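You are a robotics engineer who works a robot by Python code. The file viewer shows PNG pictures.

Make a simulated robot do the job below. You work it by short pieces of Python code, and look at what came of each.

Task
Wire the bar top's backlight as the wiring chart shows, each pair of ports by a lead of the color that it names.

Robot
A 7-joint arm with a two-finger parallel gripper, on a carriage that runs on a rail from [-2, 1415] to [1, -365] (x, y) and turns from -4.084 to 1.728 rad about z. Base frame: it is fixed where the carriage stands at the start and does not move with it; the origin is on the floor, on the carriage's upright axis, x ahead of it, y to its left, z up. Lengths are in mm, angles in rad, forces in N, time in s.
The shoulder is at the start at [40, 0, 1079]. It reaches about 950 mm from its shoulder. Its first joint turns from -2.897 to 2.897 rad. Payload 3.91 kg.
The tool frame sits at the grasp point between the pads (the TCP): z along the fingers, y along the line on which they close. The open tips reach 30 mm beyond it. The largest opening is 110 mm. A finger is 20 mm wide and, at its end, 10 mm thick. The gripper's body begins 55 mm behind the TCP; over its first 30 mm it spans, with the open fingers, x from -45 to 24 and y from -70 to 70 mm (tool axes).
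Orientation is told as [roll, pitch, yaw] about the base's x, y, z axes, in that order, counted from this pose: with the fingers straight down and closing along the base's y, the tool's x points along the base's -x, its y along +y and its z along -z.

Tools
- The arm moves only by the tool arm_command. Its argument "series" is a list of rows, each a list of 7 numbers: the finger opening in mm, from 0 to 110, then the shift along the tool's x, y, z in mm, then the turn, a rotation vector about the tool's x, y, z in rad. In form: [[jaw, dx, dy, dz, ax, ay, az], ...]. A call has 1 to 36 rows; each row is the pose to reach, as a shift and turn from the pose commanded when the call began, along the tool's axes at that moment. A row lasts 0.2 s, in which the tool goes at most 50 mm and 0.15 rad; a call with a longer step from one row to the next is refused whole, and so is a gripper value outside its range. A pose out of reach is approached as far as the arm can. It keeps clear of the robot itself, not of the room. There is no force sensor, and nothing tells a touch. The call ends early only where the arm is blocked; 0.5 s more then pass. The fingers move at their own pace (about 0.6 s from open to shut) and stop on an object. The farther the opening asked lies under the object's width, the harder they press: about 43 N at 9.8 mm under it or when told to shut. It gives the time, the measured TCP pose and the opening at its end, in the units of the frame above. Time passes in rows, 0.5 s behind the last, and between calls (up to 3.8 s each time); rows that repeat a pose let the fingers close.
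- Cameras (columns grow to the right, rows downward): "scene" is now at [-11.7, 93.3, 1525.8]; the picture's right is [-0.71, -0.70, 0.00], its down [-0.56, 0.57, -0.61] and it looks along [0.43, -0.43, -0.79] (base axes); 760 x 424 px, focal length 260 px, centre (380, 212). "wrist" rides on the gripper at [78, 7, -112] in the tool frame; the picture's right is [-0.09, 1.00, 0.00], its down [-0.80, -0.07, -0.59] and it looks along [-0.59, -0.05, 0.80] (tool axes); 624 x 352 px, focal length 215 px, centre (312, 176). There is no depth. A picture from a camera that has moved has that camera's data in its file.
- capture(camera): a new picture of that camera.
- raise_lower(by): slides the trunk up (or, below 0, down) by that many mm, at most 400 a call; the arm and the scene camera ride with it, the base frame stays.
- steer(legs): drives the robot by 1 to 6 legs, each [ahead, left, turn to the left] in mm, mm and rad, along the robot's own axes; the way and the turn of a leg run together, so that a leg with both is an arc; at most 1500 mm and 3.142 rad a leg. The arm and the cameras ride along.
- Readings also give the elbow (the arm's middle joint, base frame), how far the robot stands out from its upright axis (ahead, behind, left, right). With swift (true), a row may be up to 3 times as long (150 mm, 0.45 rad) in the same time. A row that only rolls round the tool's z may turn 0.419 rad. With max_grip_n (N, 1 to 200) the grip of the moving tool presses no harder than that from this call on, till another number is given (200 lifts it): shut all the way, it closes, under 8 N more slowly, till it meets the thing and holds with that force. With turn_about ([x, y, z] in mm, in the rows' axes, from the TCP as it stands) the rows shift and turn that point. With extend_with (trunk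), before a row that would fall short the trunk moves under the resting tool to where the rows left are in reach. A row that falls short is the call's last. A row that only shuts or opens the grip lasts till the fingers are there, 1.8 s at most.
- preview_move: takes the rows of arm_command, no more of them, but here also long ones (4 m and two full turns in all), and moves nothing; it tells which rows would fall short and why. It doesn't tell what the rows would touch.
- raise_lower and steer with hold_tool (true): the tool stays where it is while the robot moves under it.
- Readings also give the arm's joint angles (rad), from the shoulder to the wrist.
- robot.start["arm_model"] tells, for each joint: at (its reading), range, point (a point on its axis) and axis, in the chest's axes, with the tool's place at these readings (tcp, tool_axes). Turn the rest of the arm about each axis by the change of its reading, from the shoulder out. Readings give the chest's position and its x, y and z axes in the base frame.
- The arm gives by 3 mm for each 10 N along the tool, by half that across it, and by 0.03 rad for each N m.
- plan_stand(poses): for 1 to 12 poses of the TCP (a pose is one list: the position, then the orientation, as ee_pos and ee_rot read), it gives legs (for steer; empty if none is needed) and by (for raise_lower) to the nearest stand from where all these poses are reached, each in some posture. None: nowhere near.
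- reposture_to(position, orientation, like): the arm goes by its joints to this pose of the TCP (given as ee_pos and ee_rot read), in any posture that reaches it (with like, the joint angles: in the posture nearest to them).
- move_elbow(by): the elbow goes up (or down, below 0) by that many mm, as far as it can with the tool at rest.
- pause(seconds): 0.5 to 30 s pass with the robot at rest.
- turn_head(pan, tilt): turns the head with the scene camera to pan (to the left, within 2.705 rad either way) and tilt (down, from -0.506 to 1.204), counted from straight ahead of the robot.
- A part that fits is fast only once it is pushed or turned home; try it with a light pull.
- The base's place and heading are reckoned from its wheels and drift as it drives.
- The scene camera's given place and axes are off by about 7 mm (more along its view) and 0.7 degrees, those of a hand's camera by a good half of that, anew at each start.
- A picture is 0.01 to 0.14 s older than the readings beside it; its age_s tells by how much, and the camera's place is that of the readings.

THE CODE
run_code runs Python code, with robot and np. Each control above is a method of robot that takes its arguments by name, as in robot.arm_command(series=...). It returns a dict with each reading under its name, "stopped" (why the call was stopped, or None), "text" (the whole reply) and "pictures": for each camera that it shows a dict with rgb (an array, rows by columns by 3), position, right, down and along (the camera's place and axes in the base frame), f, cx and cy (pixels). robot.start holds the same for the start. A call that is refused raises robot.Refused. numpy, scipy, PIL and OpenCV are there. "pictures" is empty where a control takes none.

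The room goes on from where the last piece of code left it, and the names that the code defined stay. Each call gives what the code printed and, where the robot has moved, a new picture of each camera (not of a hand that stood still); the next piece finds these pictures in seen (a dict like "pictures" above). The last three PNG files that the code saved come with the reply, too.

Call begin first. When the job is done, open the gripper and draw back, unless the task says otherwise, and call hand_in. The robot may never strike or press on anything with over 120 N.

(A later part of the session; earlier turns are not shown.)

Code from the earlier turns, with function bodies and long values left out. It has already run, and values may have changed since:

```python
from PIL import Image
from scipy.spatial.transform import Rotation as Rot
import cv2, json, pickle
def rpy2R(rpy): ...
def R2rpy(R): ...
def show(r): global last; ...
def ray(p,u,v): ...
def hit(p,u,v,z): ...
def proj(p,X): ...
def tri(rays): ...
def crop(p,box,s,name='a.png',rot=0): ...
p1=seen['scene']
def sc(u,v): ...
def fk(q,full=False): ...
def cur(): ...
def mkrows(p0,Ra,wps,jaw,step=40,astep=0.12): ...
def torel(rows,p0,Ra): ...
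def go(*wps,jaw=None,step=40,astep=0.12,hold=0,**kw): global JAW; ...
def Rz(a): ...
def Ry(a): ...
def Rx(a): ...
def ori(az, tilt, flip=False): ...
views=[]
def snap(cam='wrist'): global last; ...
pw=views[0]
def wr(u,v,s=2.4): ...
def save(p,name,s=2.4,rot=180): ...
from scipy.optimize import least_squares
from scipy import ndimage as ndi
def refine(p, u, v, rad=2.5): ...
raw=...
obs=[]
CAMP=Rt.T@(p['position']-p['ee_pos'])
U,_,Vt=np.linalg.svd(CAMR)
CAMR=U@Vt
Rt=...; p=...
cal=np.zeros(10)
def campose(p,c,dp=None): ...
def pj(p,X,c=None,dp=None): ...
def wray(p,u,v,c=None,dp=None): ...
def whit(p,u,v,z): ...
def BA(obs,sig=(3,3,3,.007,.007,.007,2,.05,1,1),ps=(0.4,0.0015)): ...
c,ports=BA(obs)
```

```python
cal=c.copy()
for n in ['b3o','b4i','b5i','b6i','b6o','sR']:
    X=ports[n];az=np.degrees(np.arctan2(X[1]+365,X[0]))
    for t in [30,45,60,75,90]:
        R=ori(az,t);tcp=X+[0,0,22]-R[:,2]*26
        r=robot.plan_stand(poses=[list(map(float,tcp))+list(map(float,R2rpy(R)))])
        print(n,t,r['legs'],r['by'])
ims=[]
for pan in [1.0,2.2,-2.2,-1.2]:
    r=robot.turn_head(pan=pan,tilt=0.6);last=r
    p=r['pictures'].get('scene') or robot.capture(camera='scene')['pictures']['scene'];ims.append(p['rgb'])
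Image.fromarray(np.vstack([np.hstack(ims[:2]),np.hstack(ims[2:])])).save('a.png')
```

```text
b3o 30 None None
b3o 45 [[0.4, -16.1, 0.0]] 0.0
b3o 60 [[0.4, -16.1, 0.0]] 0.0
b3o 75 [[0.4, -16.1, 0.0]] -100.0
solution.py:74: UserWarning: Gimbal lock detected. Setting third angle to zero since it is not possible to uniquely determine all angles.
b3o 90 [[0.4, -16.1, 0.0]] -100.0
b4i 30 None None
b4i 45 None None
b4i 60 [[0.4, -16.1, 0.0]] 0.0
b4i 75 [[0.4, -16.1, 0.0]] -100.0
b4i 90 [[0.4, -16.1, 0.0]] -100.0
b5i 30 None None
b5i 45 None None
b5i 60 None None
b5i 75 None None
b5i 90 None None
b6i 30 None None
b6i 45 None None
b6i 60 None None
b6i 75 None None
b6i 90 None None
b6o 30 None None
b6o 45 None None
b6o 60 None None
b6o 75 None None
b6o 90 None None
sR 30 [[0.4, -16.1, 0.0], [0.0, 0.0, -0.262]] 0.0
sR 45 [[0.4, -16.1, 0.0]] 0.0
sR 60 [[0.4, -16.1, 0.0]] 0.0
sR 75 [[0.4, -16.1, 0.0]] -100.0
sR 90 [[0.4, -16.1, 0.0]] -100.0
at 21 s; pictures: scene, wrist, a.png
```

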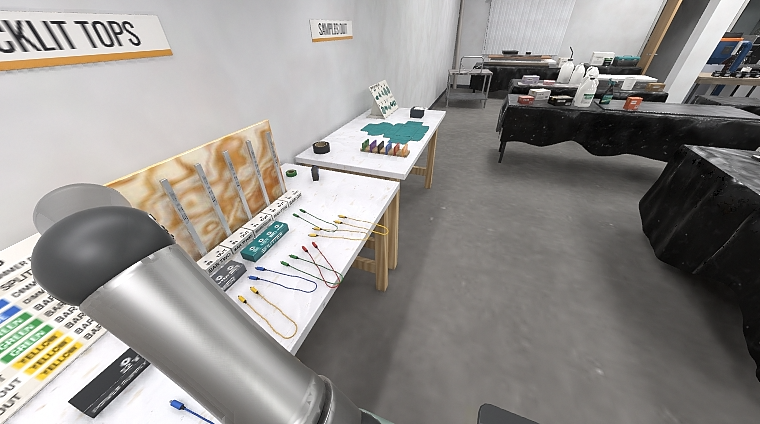

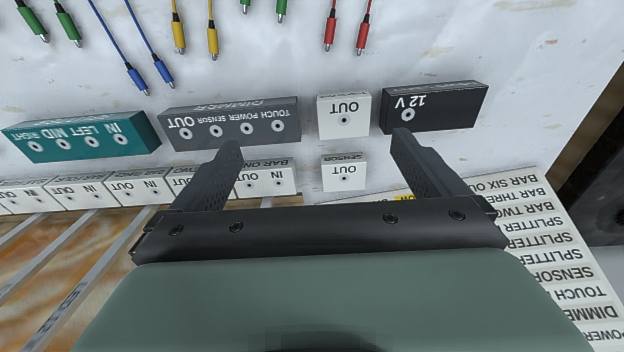

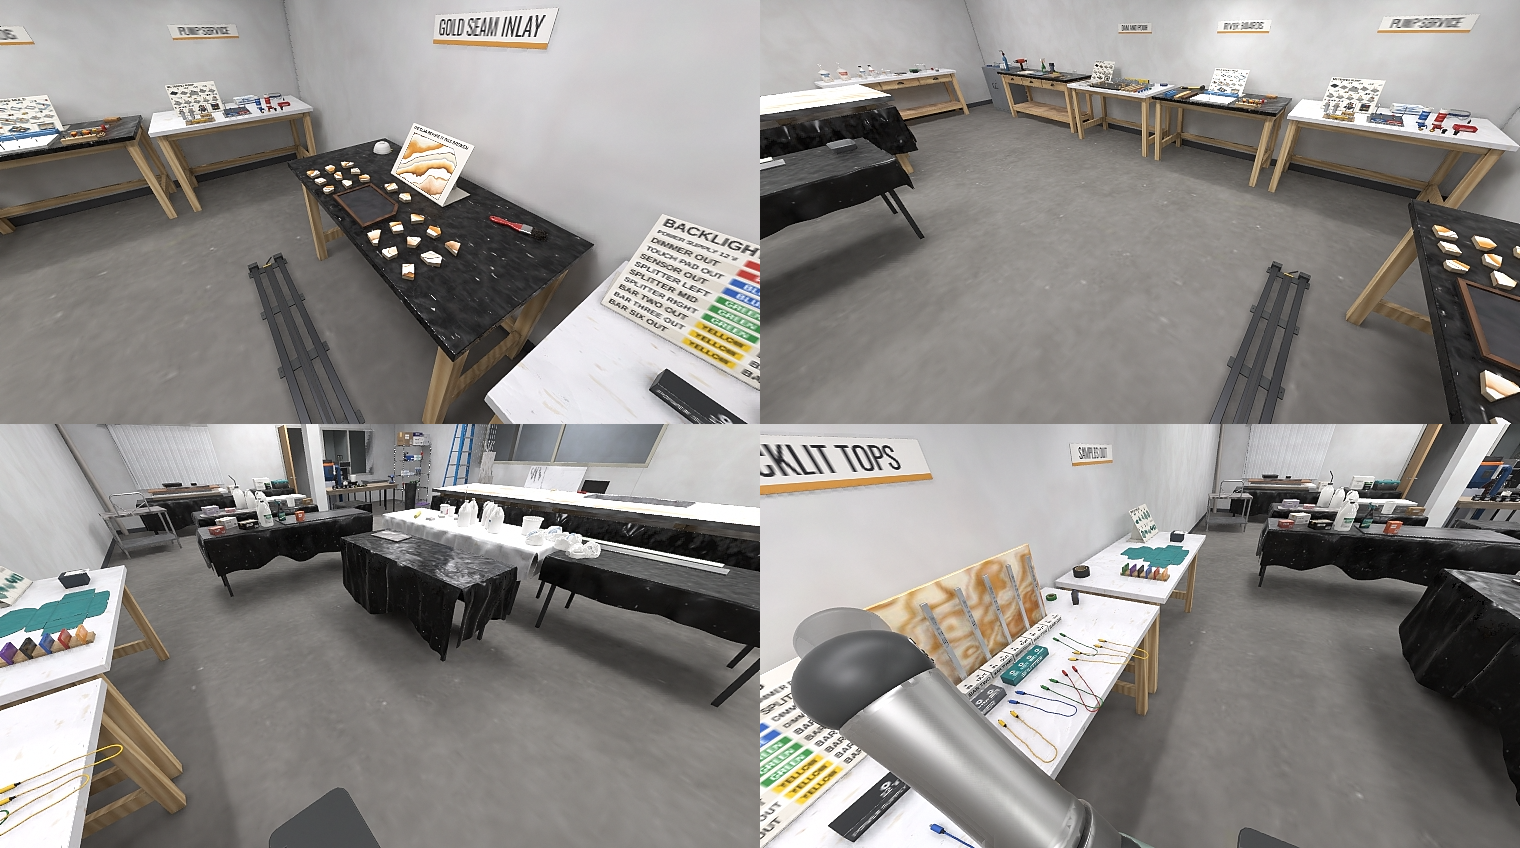

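```python
r=go(([520,-480,1120],ori(0,0)))
r=show(robot.steer(legs=[[0,-16,0],[0,0,-0.66]]));print(r['text'])
r=show(robot.turn_head(pan=0.0,tilt=0.8))
for n,ob in [('blue2a',[(1,(243,818)),(2,(681,667)),(3,(1081,631))]),('blue2b',[(1,(337,757)),(2,(752,649)),(3,(1143,615))]),
  ('yel2a',[(1,(757,675)),(2,(1168,764))]),('yel2b',[(1,(811,631)),(2,(1235,741))]),('grn3a',[(1,(772,453)),(2,(1186,499))]),
  ('splfoot',[(1,(389,699)),(2,(786,610)),(3,(1153,578))]),('spltop_fl',[(1,(360,677)),(2,(783,596)),(3,(1191,570))]),('spltop_bl',[(1,(358,592)),(2,(775,504)),(3,(1135,476))]),('spltop_br',[(1,(657,472)),(2,(1072,482)),(3,(1413,452))])]:
    X,e=tri([wray(views[v],*wr(*uv)) for v,uv in ob]);print(n,X.round(1),np.round(e,1))
```

```text
t 22.4 pos [520.7, -478.1, 1119.8] rot [-0.002, -0.007, -0.002] gap 110.1 stopped None
t 25.0 pos [338.4, -785.6, 1119.2] rot [-0.001, -0.003, -0.659] gap 110.1 stopped None
clock: 25.0
ee_pos: [338.4, -785.6, 1119.2]
ee_rot: [-0.001, -0.003, -0.659]
finger_gap: 110.1
joint angles: [-0.038, 0.319, -0.36, 1.67, 0.119, 1.171, -0.351]
elbow: [150.3, -494.0, 1426.0]
trunk travel left (down, up): [-525.0, 65.0]
robot x, y, heading: [0.7, -371.5, -0.66]
stands out: [571.0, 1319.0, 1645.0, 235.0]
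chest position: [1.2, -370.9, 1079.3]
chest axes: [[0.7896, -0.6136, 0.0], [0.6136, 0.7896, -0.0001], [0.0, 0.0001, 1.0]]
head pan, tilt: [-1.203, 0.602]
t 26.8 pos [338.1, -785.8, 1119.2] rot [-0.003, -0.003, -0.659] gap 110.1 stopped None
blue2a [ 608.5 -677.5  867.2] [0.3 0.2 0.4]
blue2b [ 614.7 -719.3  868.1] [0.7 0.6 1.2]
yel2a [ 541.  -936.7  867. ] [0. 0.]
yel2b [ 548.2 -980.5  865.2] [0.2 0.2]
grn3a [  693.6 -1040.2   864.5] [0.1 0.1]
splfoot [ 637.6 -742.8  862.1] [0.4 0.6 0.9]
spltop_fl [ 634.6 -741.2  895.1] [3.4 2.8 4.7]
spltop_bl [ 695.5 -741.7  894.8] [0.8 1.  1.3]
spltop_br [ 696.  -940.1  895.2] [0.6 1.4 0.9]
at 27 s; pictures: scene, wrist
```

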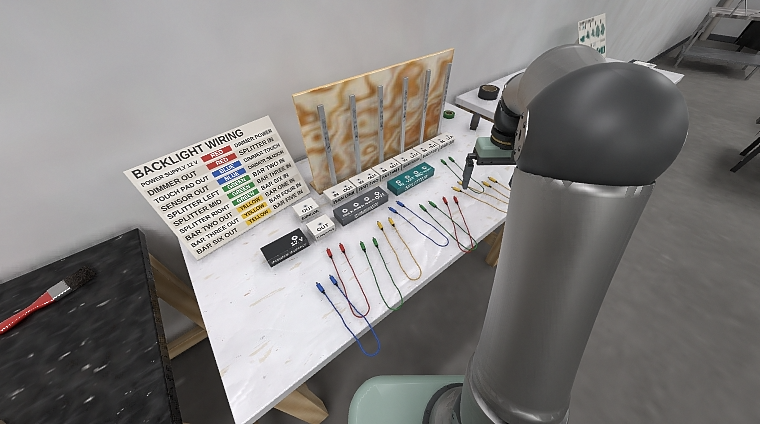

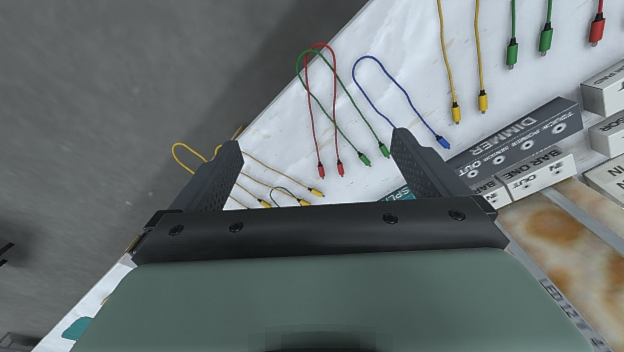

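```python
print(seen['scene']['position'])
n0=len(views)
for pos,az,t in [([560,-760,1060],-35,0),([600,-640,1020],0,25),([600,-600,1030],25,10),([600,-800,1020],-20,35)]:
    r=go((pos,ori(az,t)),hold=2); print(r['joint angles']); p=snap()
r=go(([470,-720,1120],ori(0,10)))
print(r['text'])
Image.fromarray(np.vstack([np.hstack([views[n0]['rgb'],views[n0+1]['rgb']]),np.hstack([views[n0+2]['rgb'],views[n0+3]['rgb']])])).rotate(180).save('a.png')
```

```text
[ 108.  -262.7 1536.6]
t 28.6 pos [562.0, -761.9, 1061.3] rot [0.003, 0.0, -0.618] gap 110.1 stopped None
[-0.183, 0.764, -0.246, 1.103, 0.178, 1.295, -0.089]
t 30.6 pos [594.9, -640.2, 1019.1] rot [-0.005, -0.437, 0.01] gap 110.1 stopped None
[-0.131, 0.527, 0.075, 1.681, 0.295, 0.562, -0.703]
t 32.2 pos [600.8, -597.8, 1030.8] rot [0.004, -0.172, 0.432] gap 110.1 stopped None
[-0.223, 0.604, 0.072, 1.471, 0.106, 0.955, -0.869]
t 34.4 pos [601.1, -800.1, 1019.1] rot [-0.003, -0.611, -0.345] gap 110.1 stopped None
[0.028, 0.67, 0.024, 1.489, 0.414, 0.428, -0.656]
t 35.9 pos [469.5, -719.0, 1120.2] rot [0.004, -0.177, -0.003] gap 110.1 stopped None
clock: 35.9
ee_pos: [469.5, -719.0, 1120.2]
ee_rot: [0.004, -0.177, -0.003]
finger_gap: 110.1
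joint angles: [0.0, 0.36, -0.028, 1.6, 0.143, 1.051, -0.747]
elbow: [166.1, -500.2, 1420.6]
joints allow a turn about the tool's z of: [4.363, -2.443]
trunk travel left (down, up): [-525.0, 65.0]
robot x, y, heading: [0.6, -371.6, -0.66]
stands out: [636.0, 1320.0, 1644.0, 235.0]
chest position: [2.1, -370.1, 1079.5]
chest axes: [[0.7894, -0.6139, -0.0003], [0.6139, 0.7894, -0.0001], [0.0003, -0.0001, 1.0]]
head pan, tilt: [0.0, 0.799]
at 36 s; pictures: scene, wrist, a.png
```

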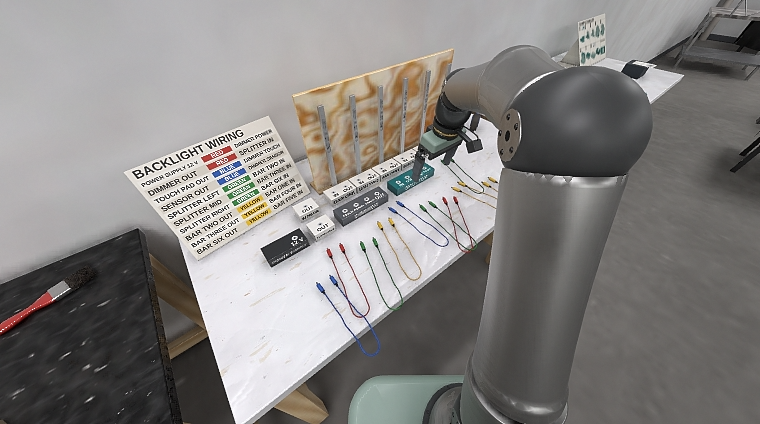

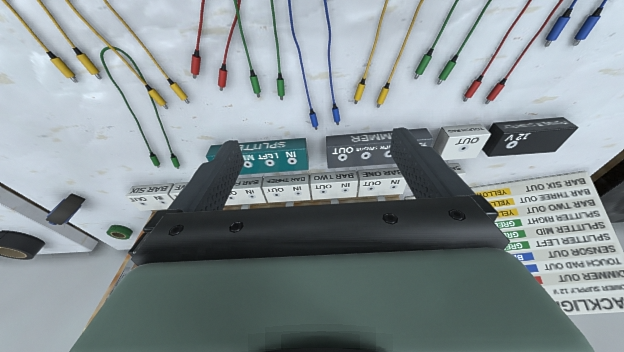

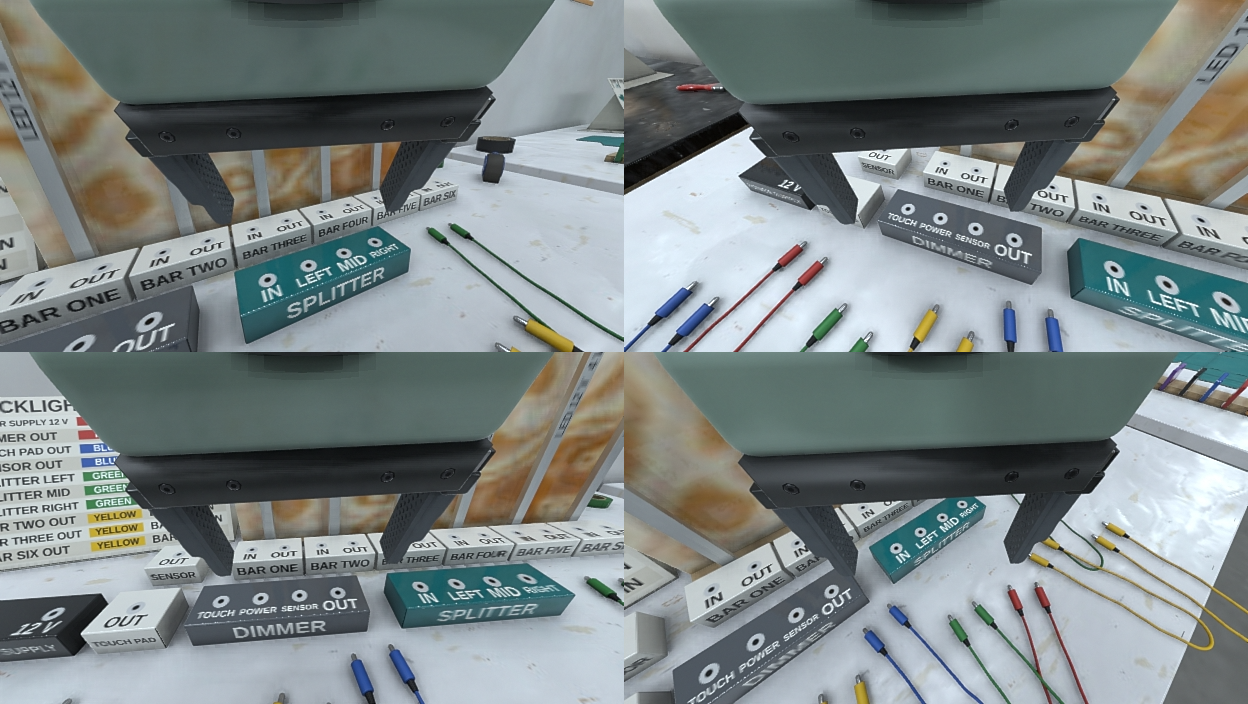

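```python
R=ori(0,10)
r=go(([470,-720,1120],R@Rz(90)),([470,-720,1120],R@Rz(180)),astep=0.14);print(r['joint angles'])
n0=len(views)
for pos,az,t in [([740,-780,990],-5,40),([740,-600,990],5,50),([740,-470,980],10,40),([690,-330,1010],15,78)]:
    r=go((pos,ori(az,t,True)),hold=2); print(r['joint angles']); p=snap()
Image.fromarray(np.vstack([np.hstack([views[n0]['rgb'],views[n0+1]['rgb']]),np.hstack([views[n0+2]['rgb'],views[n0+3]['rgb']])])).save('a.png')
crop(p,(100,0,560,210),3,'b.png')
```

```text
t 40.6 pos [470.2, -721.8, 1119.0] rot [0.046, 0.169, -2.875] gap 110.1 stopped None
t 41.4 pos [469.9, -722.1, 1119.1] rot [-0.001, 0.176, -3.144] gap 110.1 stopped None
[-0.424, 0.417, -0.599, 1.592, 0.401, 1.103, 2.196]
t 43.7 pos [740.7, -778.5, 990.8] rot [0.005, 0.696, 3.063] gap 110.1 stopped None
[-0.234, 1.025, -0.326, 0.962, 0.923, 0.7, 2.124]
t 45.2 pos [740.6, -600.7, 989.6] rot [0.001, 0.875, -3.057] gap 110.1 stopped None
[-0.204, 0.784, 0.117, 1.487, 1.33, 0.3, 1.452]
t 46.6 pos [736.0, -468.5, 979.5] rot [0.002, 0.697, -2.968] gap 110.1 stopped None
[-0.607, 0.738, -0.166, 1.531, 1.026, 0.363, 1.944]
t 49.1 pos [691.5, -330.1, 1013.3] rot [-0.006, 1.363, -2.88] gap 110.1 stopped None
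[0.183, 1.178, 1.201, 1.986, 0.023, -0.744, 2.056]
at 49 s; pictures: scene, wrist, a.png, b.png
```

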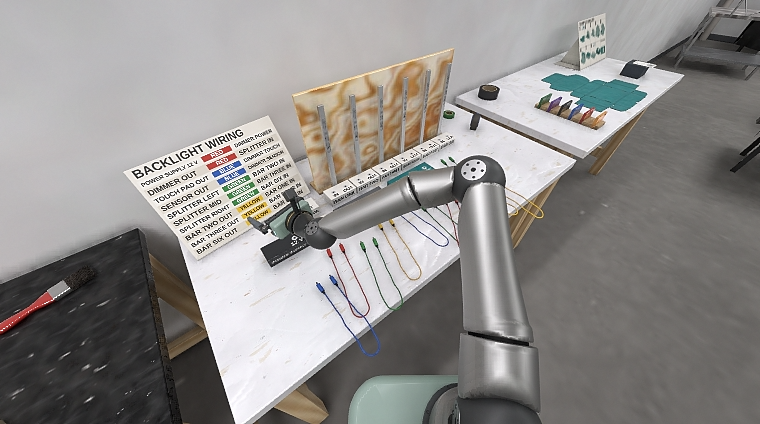

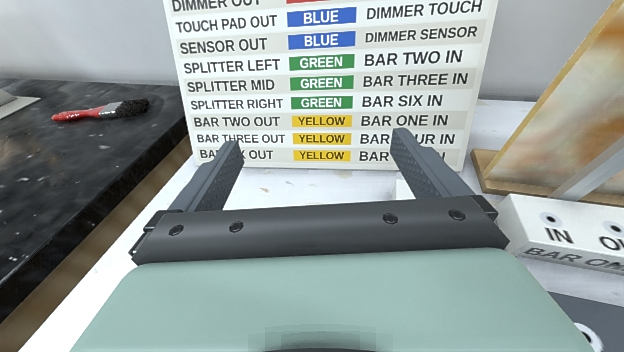

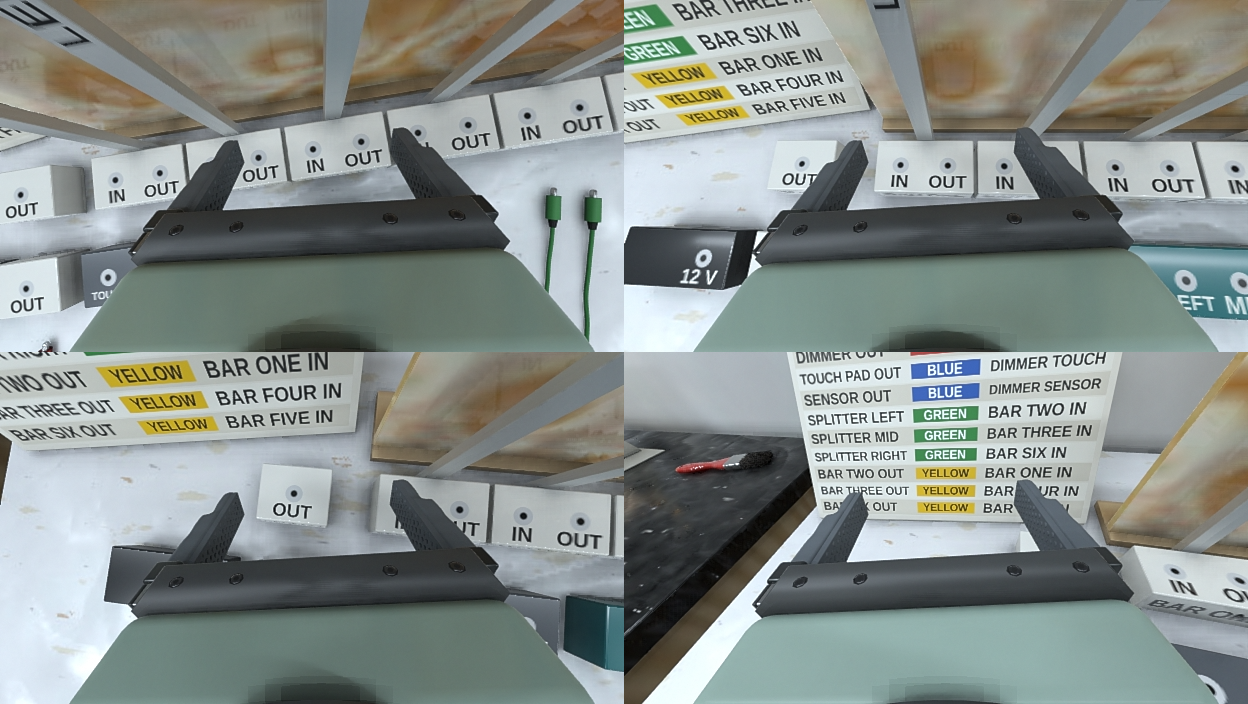

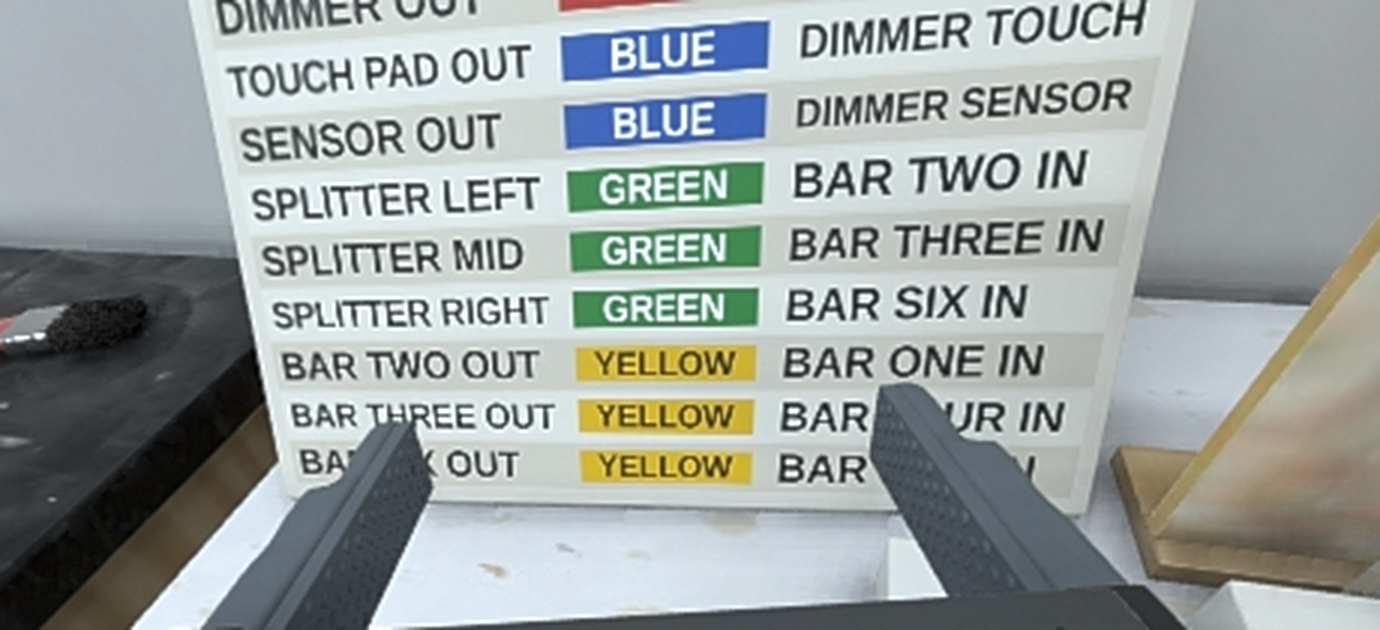

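```python
def gmask(gap=110):
    m=np.zeros((352,624),np.uint8)
    cv2.fillPoly(m,[np.array([(60,352),(125,255),(150,207),(490,192),(512,245),(600,352)])],1)
    if gap>100:
        cv2.fillPoly(m,[np.array([(163,212),(195,165),(228,137),(242,138),(246,165),(226,212)])],1)
        cv2.fillPoly(m,[np.array([(415,202),(388,152),(390,125),(408,125),(440,147),(482,200)])],1)
    return m
def detect(p,P=None,tol=3.0,shift=(0,0,0),gap=None):
    P=ports if P is None else P
    out={};g=p['rgb'].astype(float).mean(2);m=cv2.dilate(gmask(p['gap'] if gap is None else gap),np.ones((5,5)))
    o,Rc=campose(p,cal)
    for n,X in P.items():
        X=X+shift
        dep=(X-o)@Rc[:,2]
        if dep<40: continue
        u,v=pj(p,X)
        if not(12<u<612 and 12<v<340) or m[int(v),int(u)]: continue
        a=np.linspace(0,2*np.pi,24,endpoint=False)
        ring=lambda r: pj(p,X+np.c_[r*np.cos(a),r*np.sin(a),0*a])-[u,v]
        # template: dark hole (r 3.3) against bright ring (r 5..7)
        inn=np.vstack([ring(0.8),ring(1.8),ring(2.6)]);outr=np.vstack([ring(5.2),ring(6.8)])
        def score(du,dv):
            f=lambda q: ndi.map_coordinates(g,[v+dv+q[:,1]-.5,u+du+q[:,0]-.5],order=1)
            return f(outr).mean()-f(inn).mean(),f(outr).std()
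        ds=np.arange(-tol,tol+.01,0.5);S=np.array([[score(a_,b_)[0]-score(a_,b_)[1] for a_ in ds] for b_ in ds])
        j,i=np.unravel_index(S.argmax(),S.shape)
        if S.max()<30 or i in(0,len(ds)-1) or j in (0,len(ds)-1): continue
        # centroid in the port's plane
        uu,vv=u+ds[i],v+ds[j];ax=np.arange(-5.5,5.51,.25);gx,gy=np.meshgrid(ax,ax);mk=np.hypot(gx,gy)<5.5
        Q=pj(p,X+np.c_[gx[mk],gy[mk],0*gx[mk]])-[u,v]
        for it in range(4):
            val=ndi.map_coordinates(g,[vv+Q[:,1]-.5,uu+Q[:,0]-.5],order=1)
            w=np.clip((val.min()+np.percentile(val,90))/2-val,0,None)
            uu+=(w*Q[:,0]).sum()/w.sum();vv+=(w*Q[:,1]).sum()/w.sum()
        if S.max()>=30 and np.linalg.norm(ring(3.3),axis=1).min()>0.9: out[n]=np.array([uu,vv])
    return out
obs2=[]
for vi in range(4,len(views)):
    d=detect(views[vi],tol=5);print(vi,{n:tuple((uv-pj(views[vi],ports[n])).round(1).tolist()) for n,uv in d.items()})
    obs2+=[(vi,n,uv) for n,uv in d.items()]
from collections import Counter
cn=Counter(n for _,n,_ in obs2);obs2=[o for o in obs2 if cn[o[1]]>1]
c2,ports2=BA(obs2)
for n,X in ports2.items(): print(n,X.round(1),(X-ports[n]).round(1))
```

```text
4 {'b1i': (-0.1, 1.9), 'b1o': (-0.3, 1.8), 'dO': (0.1, 1.8), 'dP': (0.0, 2.3), 'dS': (0.2, 2.0), 'dT': (0.0, 2.6), 'sI': (0.4, 1.5), 'sL': (0.4, 1.3), 'sM': (0.5, 1.1), 'sR': (0.6, 1.0)}
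5 {'b1i': (-1.3, -1.3), 'b1o': (-1.4, -1.3), 'b2i': (-1.3, -1.2), 'b2o': (-1.2, -1.1), 'b4i': (-1.2, -1.0), 'dO': (-1.7, -1.7), 'dP': (-1.7, -1.8), 'dS': (-1.6, -1.7), 'dT': (-1.7, -1.8), 'psu': (-1.5, -2.3), 'sI': (-1.6, -1.6), 'sL': (-1.6, -1.6), 'sM': (-1.6, -1.6), 'sR': (-1.6, -1.6), 'tp': (-1.7, -2.0)}
6 {'b1i': (0.3, -0.3), 'b1o': (0.2, -0.3), 'b3i': (-0.2, -0.5), 'b3o': (-0.5, -0.6), 'b4i': (-1.1, -0.8), 'dO': (0.2, -0.8), 'dP': (0.4, -0.6), 'dS': (0.5, -0.7), 'dT': (0.5, -0.5), 'sI': (-0.5, -1.2), 'sL': (-0.9, -1.5), 'sM': (-1.7, -1.8)}
7 {'b1i': (1.1, -2.0), 'b1o': (0.2, -1.6), 'b2i': (0.0, -1.3), 'b2o': (-0.1, -1.0), 'b3i': (-0.2, -0.8), 'b3o': (-0.2, -0.8), 'b4i': (-0.2, -0.6), 'dO': (0.3, -2.1), 'sI': (-0.4, -1.2), 'sL': (-0.3, -1.0), 'sM': (-0.3, -0.9), 'sR': (-0.3, -0.8)}
8 {'b1i': (4.7, -1.2), 'dT': (4.7, -1.0), 'sen': (4.1, -1.1), 'tp': (4.4, -1.1)}
9 {}
10 {}
11 {}
rms px 0.04732097886194812 max 0.18249007565304964
cal [-0.6871 -2.4166  2.5122  0.001   0.0027 -0.0098  0.2828  0.0011  0.3556 -0.1116]
sd [0.9668 0.8661 1.3451 0.0026 0.0016 0.0019 0.8818 0.0011 0.4597 0.6261]
[[-0.3372 -0.0307  0.1045 -0.0002  0.0005  0.001 ]
 [ 0.047   1.4159  0.7664  0.0009 -0.0005  0.0003]
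 [ 0.2124 -0.7698 -0.4324 -0.0008  0.0003 -0.    ]
 [ 0.1116 -0.0472 -0.2011  0.0003 -0.0005 -0.0008]
 [-0.0522 -0.0643 -0.082  -0.0003  0.      0.0002]]
b1i [ 772.3 -551.7  892.3] [ 2.5 -1.8 -5.2]
b1o [ 772.3 -604.   892.6] [ 2.5 -2.2 -5.1]
b2i [ 772.  -664.4  892.9] [ 2.  -2.6 -4.8]
b2o [ 772.5 -716.5  892.8] [ 2.  -2.7 -4.6]
b3i [ 773.3 -776.8  892.6] [ 2.3 -3.1 -4.6]
b3o [ 773.5 -829.   892.6] [ 2.6 -3.5 -4.8]
b4i [ 774.1 -889.5  892.5] [ 2.8 -3.9 -4.8]
dO [ 666.9 -672.8  892.8] [ 1.5 -2.6 -4.6]
dP [ 666.7 -580.4  892.5] [ 1.7 -2.2 -5. ]
dS [ 666.9 -626.6  892.5] [ 1.6 -2.3 -4.8]
dT [ 666.4 -534.3  892.6] [ 1.7 -2.  -5. ]
sI [ 667.5 -775.2  892.7] [ 1.8 -3.2 -4.7]
sL [ 667.8 -821.3  892.8] [ 1.8 -3.4 -4.7]
sM [ 668.1 -867.6  892.7] [ 2.1 -3.7 -4.9]
sR [ 668.7 -914.   892.4] [ 2.5 -4.3 -5.2]
tp [ 666.  -437.9  892.4] [ 1.8 -1.4 -5.4]
at 49 s; pictures: none, as the robot has not moved
```

```python
cal=c2.copy()
ports={n:(ports2[n] if n in ports2 else X+[2.3,-3,-4.8]) for n,X in ports.items()}
def BA2(obs,ps=(0.6,0.0015),old=range(4),verbose=True):
    sig=np.array((3,3,4,.007,.007,.007,.3,.001,.3,.3))
    names=sorted({n for _,n,_ in obs});vs=sorted({v for v,_,_ in obs})
    X0=np.array([ports[n] for n in names])
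    I={v:([names.index(n) for vv,n,_ in obs if vv==v],np.array([u for vv,n,u in obs if vv==v])) for v in vs}
    def res(x):
        c=x[:10];b=x[10:13];D=x[13:13+6*len(vs)].reshape(-1,6);X=x[13+6*len(vs):].reshape(-1,3)
        out=[]
        Xo=(X-[0,-360,0])@Rot.from_rotvec([0,0,b[2]]).as_matrix().T+[b[0],b[1]-360,0]
        for k,v in enumerate(vs):
            ii,uv=I[v]
            out.append(((pj(views[v],(Xo if v in old else X)[ii],c,D[k])-uv)/0.1).ravel())
        out.append(c/sig);out.append(b/[3,3,.01]);out.append((D/np.array([ps[0]]*3+[ps[1]]*3)).ravel());out.append((X[:,2]-X[:,2].mean())/.3)
        return np.concatenate(out)
    s=least_squares(res,np.r_[cal,0,0,0,np.zeros(6*len(vs)),X0.ravel()],x_scale='jac',loss='soft_l1',f_scale=2)
    x=s.x;rr=res(x)[:2*len(obs)]*0.1
    D=x[13:13+6*len(vs)].reshape(-1,6)
    if verbose:
        print('rms px',rr.std(),'max',abs(rr).max());print('cal',x[:10].round(4),'base',x[10:13].round(4))
        C=np.linalg.inv(s.jac.T@s.jac);print('sd',np.sqrt(np.diag(C))[:10].round(4));print(D.round(4))
    return x[:10],dict(zip(names,x[13+6*len(vs):].reshape(-1,3))),dict(zip(vs,D))
for it in range(2):
    obs2=[]
    for vi in range(4,len(views)):
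        d=detect(views[vi],tol=7)
        e={n:uv-pj(views[vi],ports[n]) for n,uv in d.items()}
        if it: print(vi,{n:tuple(x.round(1).tolist()) for n,x in e.items()})
        if d:
            med=np.median(list(e.values()),0)
            obs2+=[(vi,n,uv) for n,uv in d.items() if np.linalg.norm(e[n]-med)<2.5]
    cal,ports,DD=BA2(obs+obs2,verbose=it)
for n,X in ports.items(): print(n,X.round(1))
# compare the pose corrections with the picture's own pose data
for v,D in DD.items():
    p=views[v];Rt=rpy2R(p['ee_rot']);print(v,(p['position']-p['ee_pos']-Rt@CAMP).round(1),D[:3].round(1))
```

```text
4 {'b1i': (-0.5, 1.2), 'b1o': (-0.3, 1.0), 'dO': (0.1, 1.2), 'dP': (-0.2, 1.6), 'dS': (0.0, 1.3), 'dT': (-0.5, 1.9), 'sI': (0.4, 0.9), 'sL': (0.4, 0.8), 'sM': (0.5, 0.7)}
5 {'b1i': (-1.0, -0.8), 'b1o': (-0.9, -0.8), 'b2i': (-1.0, -0.7), 'b2o': (-0.9, -0.7), 'b4i': (-0.7, -0.6), 'dO': (-1.2, -0.9), 'dP': (-1.4, -1.0), 'dS': (-1.2, -0.9), 'dT': (-1.5, -1.0), 'psu': (-1.6, -1.2), 'sI': (-1.1, -0.9), 'sL': (-1.0, -0.8), 'sM': (-0.9, -0.8), 'sR': (-0.8, -0.7), 'tp': (-1.6, -1.1)}
6 {'b1i': (0.6, 0.5), 'b1o': (0.7, 0.5), 'b3i': (0.7, 0.6), 'b3o': (0.6, 0.7), 'b4i': (0.6, 0.7), 'dO': (0.8, 0.7), 'dP': (0.7, 0.6), 'dS': (0.9, 0.6), 'dT': (0.7, 0.6), 'sI': (0.8, 0.8), 'sL': (0.8, 0.8), 'sM': (0.7, 0.8)}
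7 {'b1i': (0.7, -0.8), 'b1o': (0.5, -0.8), 'b2i': (0.3, -0.7), 'b2o': (0.3, -0.6), 'b3i': (0.2, -0.5), 'b3o': (0.2, -0.5), 'b4i': (0.2, -0.4), 'dO': (0.4, -0.9), 'sI': (0.1, -0.6), 'sL': (0.1, -0.5), 'sM': (0.2, -0.4), 'sR': (0.2, -0.4)}
8 {'b1i': (-0.3, 0.1), 'b1o': (-0.1, -0.3), 'b2o': (0.2, -0.3), 'b3i': (0.3, -0.4), 'b3o': (0.4, -0.4), 'b4o': (0.4, -0.6), 'b5i': (0.4, -0.6), 'b5o': (0.5, -0.7), 'sen': (-0.7, 0.1), 'tp': (-0.6, 0.4)}
9 {'b1i': (-0.1, 0.3), 'b1o': (-0.2, 0.0), 'b2i': (-0.3, 0.1), 'b3i': (-0.4, 0.3), 'b3o': (-0.4, 0.2), 'b4i': (-0.4, 0.4), 'psu': (0.2, -0.1), 'sL': (-0.6, 0.2), 'sen': (-0.0, 0.1)}
10 {'b1o': (0.1, 0.9), 'b2i': (0.0, 1.1), 'b2o': (-0.1, 1.2), 'sen': (0.6, 0.8)}
11 {'b1i': (0.7, -0.1)}
rms px 0.03489252688910284 max 0.2649159146597455
cal [-1.4743 -2.7788  0.6041  0.0015  0.0005 -0.0089  0.1149 -0.0002 -0.0028 -0.1558] base [0.0193 0.3797 0.0004]
sd [0.3936 0.3671 0.8858 0.0009 0.0007 0.001  0.2242 0.0003 0.1546 0.202 ]
[[-0.0508 -0.29   -0.4079  0.0006  0.0005 -0.0001]
 [-0.18    0.0984  2.1176  0.0003  0.0006  0.0007]
 [-0.3094 -0.0779 -0.5269  0.0006  0.0004 -0.0009]
 [ 0.5875  0.2517 -0.3798 -0.0013 -0.0005  0.0011]
 [-1.081   0.2765  0.2182  0.0004  0.0006  0.0006]
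 [ 0.4205  1.3487  1.1614  0.0005 -0.0004 -0.0005]
 [ 0.049  -1.3059 -0.7901  0.0002  0.0001 -0.    ]
 [ 0.2876 -0.0964  0.222   0.0002 -0.0015 -0.0012]
 [-0.1179  0.2928 -0.4949 -0.0009 -0.     -0.0006]
 [ 0.039  -0.6259  0.0949  0.0007  0.0002  0.0013]
 [ 0.5984  0.1371  0.2065 -0.0003 -0.0003  0.0015]
 [-0.399  -0.0369 -0.268   0.0003  0.0004 -0.0006]]
b1i [ 770.5 -553.1  896.1]
b1o [ 770.7 -605.1  896.1]
b2i [ 770.9 -665.   896.1]
b2o [ 771.1 -717.   896.1]
b3i [ 771.3 -777.   896. ]
b3o [ 771.5 -829.   896. ]
b4i [ 771.7 -889.   896.1]
b4o [ 771.9 -941.1  896. ]
b5i [  772.1 -1001.2   896. ]
b5o [  772.3 -1053.3   895.9]
b6i [  772.5 -1113.3   896. ]
b6o [  772.7 -1165.3   896. ]
dO [ 666.  -673.3  896. ]
dP [ 665.7 -581.4  896. ]
dS [ 666.  -627.4  895.8]
dT [ 665.6 -535.4  896. ]
psu [ 665.  -349.8  896. ]
sI [ 666.3 -775.2  896.1]
sL [ 666.4 -821.2  896.1]
sM [ 666.5 -867.2  896.1]
sR [ 666.7 -913.3  896.1]
sen [ 770.1 -439.3  896.1]
tp [ 665.2 -439.7  896.1]
0 [0.  0.3 0.6] [-0.1 -0.3 -0.4]
1 [-0.9 -1.1  0.1] [-0.2  0.1  2.1]
2 [0. 0. 0.] [-0.3 -0.1 -0.5]
3 [ 0.4 -1.4 -0.3] [ 0.6  0.3 -0.4]
4 [-0.2  0.8 -0.8] [-1.1  0.3  0.2]
5 [1.7 1.8 1.2] [0.4 1.3 1.2]
6 [ 0.1 -1.1 -0.4] [ 0.  -1.3 -0.8]
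7 [0.9 0.1 0.5] [ 0.3 -0.1  0.2]
8 [-0.6  0.8 -0.6] [-0.1  0.3 -0.5]
9 [ 0.3  0.2 -0.2] [ 0.  -0.6  0.1]
10 [1.  1.4 0.2] [0.6 0.1 0.2]
11 [ 0.7  1.1 -0.8] [-0.4 -0.  -0.3]
at 49 s; pictures: none, as the robot has not moved
```

```python
def info():
    print('q',last['joint angles'],'elbow',last['elbow'],'chest',last['chest position'])
r=go(([620,-480,1030],ori(0,50,True)),([545,-530,960],ori(0,45,True)),jaw=40,hold=2);info()
pa=snap()
r=go(([535,-535,915],ori(-5,45,True)),hold=2);info()
pb=snap()
crop(pa,(150,50,480,220),4,'a.png');crop(pb,(150,50,480,220),4,'b.png')
```

```text
t 51.4 pos [548.0, -529.2, 958.7] rot [-0.003, 0.781, 3.139] gap 39.5 stopped None
q [0.515, 0.696, 0.991, 2.227, 0.653, -0.332, 1.908] elbow [162.5, -623.2, 1357.2] chest [0.7, -370.2, 1079.5]
t 52.4 pos [530.7, -535.1, 915.3] rot [0.001, 0.786, 3.056] gap 39.5 stopped None
q [0.527, 0.838, 0.993, 2.281, 0.565, -0.538, 1.96] elbow [171.7, -657.5, 1318.1] chest [0.7, -370.1, 1079.5]
at 52 s; pictures: scene, wrist, a.png, b.png
```

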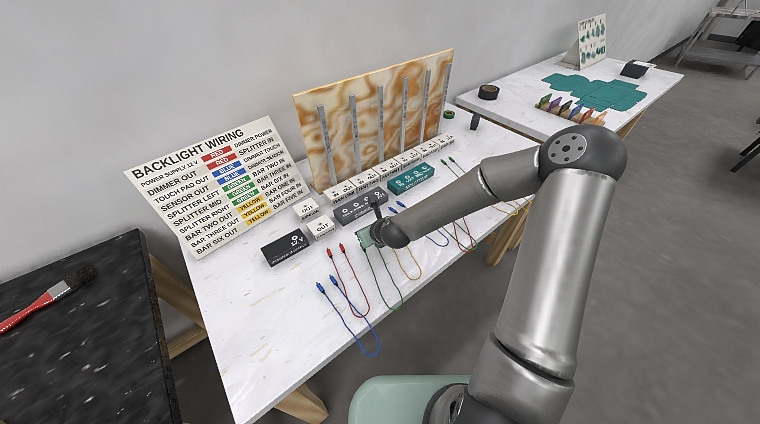

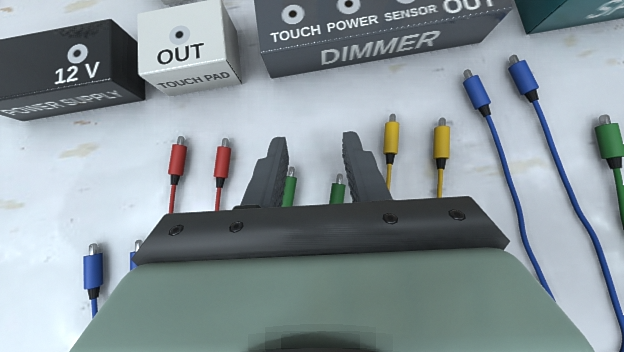

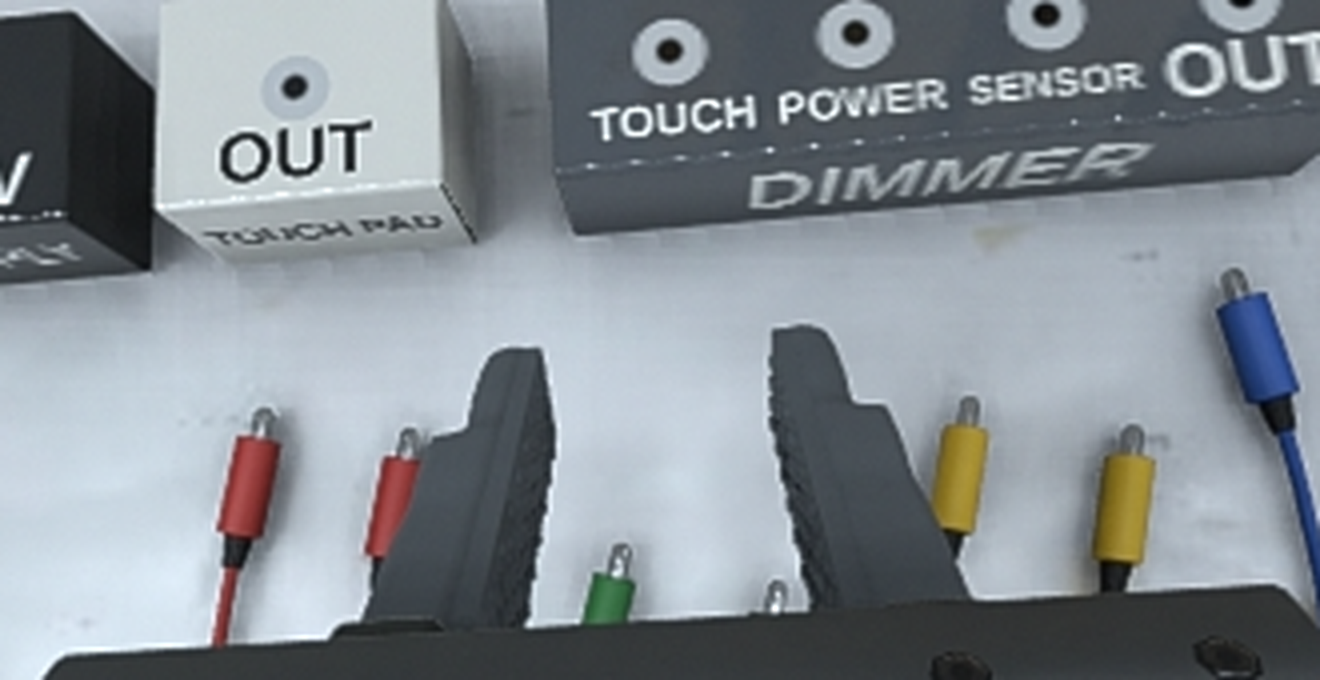

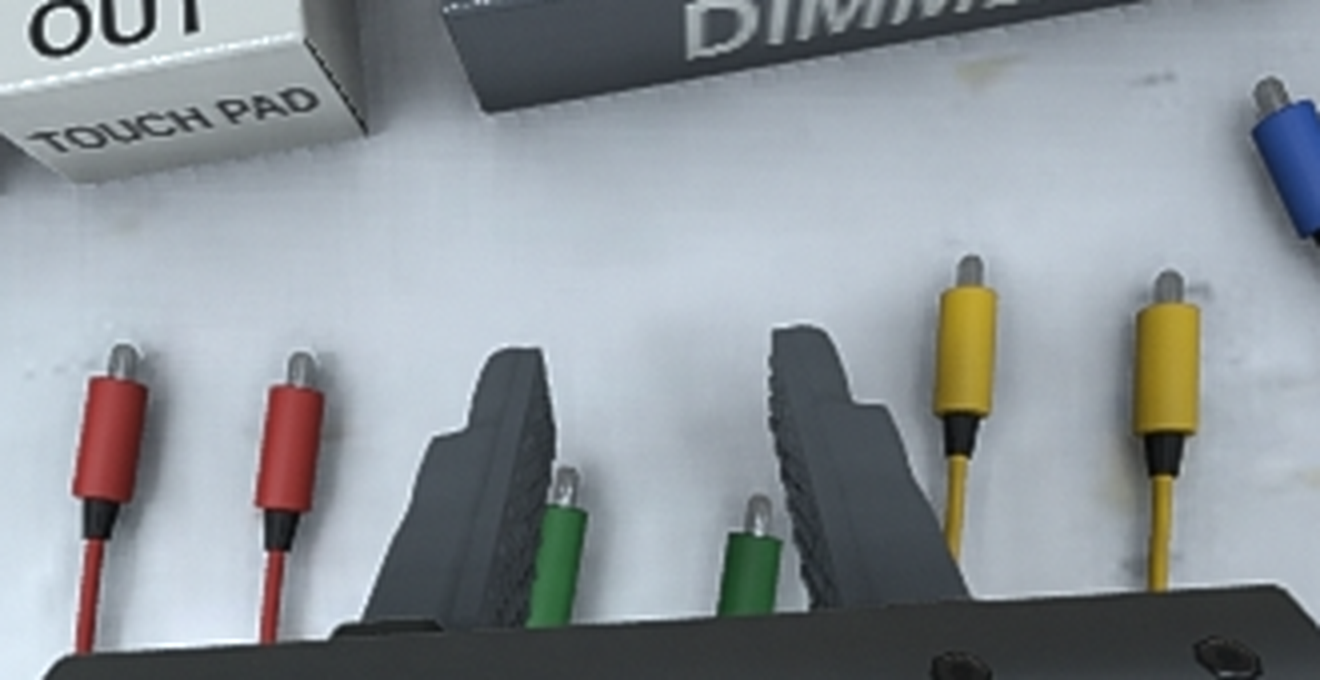

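```python
def localize(p,tol=5,P=None,skip=(),verbose=False):
    # pose correction of a wrist picture from the ports in it
    P={n:X for n,X in (ports if P is None else P).items() if n not in skip}
    if 'ee0' not in p:
        p['ee0']=p['ee_pos'].copy();p['rot0']=p['ee_rot'].copy()
        Rt=rpy2R(p['ee_rot'])
        p['ee_pos']=(p['ee0']+p['position']-Rt@CAMP)/2
    d=detect(p,P,tol)
    p['det']=d
    if len(d)<1: return 0
    X=np.array([P[n] for n in d]);uv=np.array(list(d.values()))
    f=lambda D: np.r_[((pj(p,X,None,D)-uv)/0.1).ravel(),D/np.array([.8]*3+[.0015]*3)]
    s=least_squares(f,np.zeros(6),x_scale='jac',loss='soft_l1',f_scale=1.5);D=s.x
    e=np.linalg.norm(pj(p,X,None,D)-uv,axis=1)
    if verbose: print('loc',D.round(4),dict(zip(d,e.round(2).tolist())))
    p['ee_pos']=p['ee_pos']+D[:3];p['ee_rot']=R2rpy(Rot.from_rotvec(D[3:]).as_matrix()@rpy2R(p['ee_rot']))
    p['nloc']=int((e<0.4).sum())
    return p['nloc']
localize(pa,verbose=True);localize(pb,verbose=True)
cc=lambda u,v:(150+u/4,50+v/4)
for n,a,b in [('tip',(970,396),(971,255)),('front',(965,426),(969,288)),('rear',(953,532),(962,414)),('relief',(1112,592),(1162,474)),('rearR',(1119,562),(1166,433)),('tipR',(1132,424),(1170,270)),('frontR',(1129,456),(1168,304)),('dimfoot',(577,235),(484,113)),('tpfoot',(478,243),(368,136))]:
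    X,e=tri([wray(pa,*cc(*a)),wray(pb,*cc(*b))]);print(n,X.round(1),np.round(e,1),whit(pb,*cc(*b),867).round(1))
print('width',np.linalg.norm(whit(pb,*cc(938,350),867)-whit(pb,*cc(995,352),867)),'pin',np.linalg.norm(whit(pb,*cc(958,278),867)-whit(pb,*cc(984,278),867)),'cable',np.linalg.norm(whit(pb,*cc(947,500),862)-whit(pb,*cc(966,500),862)))
print('hole',np.linalg.norm(whit(pa,*cc(281,87),896)-whit(pa,*cc(308,86),896)),'ring',np.linalg.norm(whit(pa,*cc(633,52),896)-whit(pa,*cc(709,50),896)))
TOOL=dict(ee_pos=np.zeros(3),ee_rot=R2rpy(np.eye(3)))
def tray(u,v): return wray(TOOL,u,v)
def thit(u,v,ax,val):
    o,d=tray(u,v);return o+d*(val-o[ax])/d[ax]
g=pb['gap']/2
for n,uv,y in [('L top corner',(541,348),-g),('R top corner',(773,329),g),('L low',(556,440),-g),('R low',(769,380),g)]:
    print(n,thit(*cc(*uv),1,y).round(1),thit(*cc(*uv),2,30).round(1))
print(pj(TOOL,[[10,-g,30],[10,g,30],[-10,-g,30],[-10,g,30]])*4-[600,200])
```

```text
loc [-1.083  -0.3851  0.0044  0.0003  0.0002  0.0001] {'dO': 0.01, 'dP': 0.05, 'dS': 0.02, 'dT': 0.04, 'psu': 0.03, 'sI': 0.02, 'tp': 0.02}
loc [ 0.5032 -0.498  -0.406  -0.0005  0.0001 -0.0004] {'dT': 0.0, 'psu': 0.01, 'tp': 0.01}
tip [ 579.6 -608.8  866.2] [0.1 0.1] [ 579.3 -608.6  867. ]
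front [ 570.8 -605.3  870.4] [0.1 0.1] [ 571.9 -606.7  867. ]
rear [ 543.7 -598.8  870.7] [0.3 0.3] [ 544.6 -599.8  867. ]
relief [ 526.3 -640.7  860.9] [0.1 0.1] [ 525.6 -637.5  867. ]
rearR [ 533.8 -640.2  867.5] [0.2 0.2] [ 534.  -640.2  867. ]
tipR [ 568.6 -648.2  868.1] [0.3 0.3] [ 568.9 -649.2  867. ]
frontR [ 559.9 -644.   872.2] [0.1 0.1] [ 561.5 -647.   867. ]
dimfoot [ 635.6 -505.7  862.2] [0.3 0.3] [ 632.2 -506.2  867. ]
tpfoot [ 637.5 -476.   858.1] [0.4 0.4] [ 631.3 -478.5  867. ]
width 11.990597694382105 pin 5.538564513153477 cable 4.012237539691613
hole 7.08472001145762 ring 18.937458022200264
L top corner [ 11.7 -19.8  25.2] [  9.5 -20.6  30. ]
R top corner [15.  19.8 19. ] [ 9.8 21.  30. ]
L low [ -6.7 -19.8  24.4] [-10.1 -20.8  30. ]
R low [ 2.5 19.8 24.9] [-0.3 20.3 30. ]
[[545.25671417 344.91991203]
 [765.88066099 328.51976922]
 [561.06734124 439.08560042]
 [765.99771482 425.03481443]]
at 52 s; pictures: none, as the robot has not moved
```

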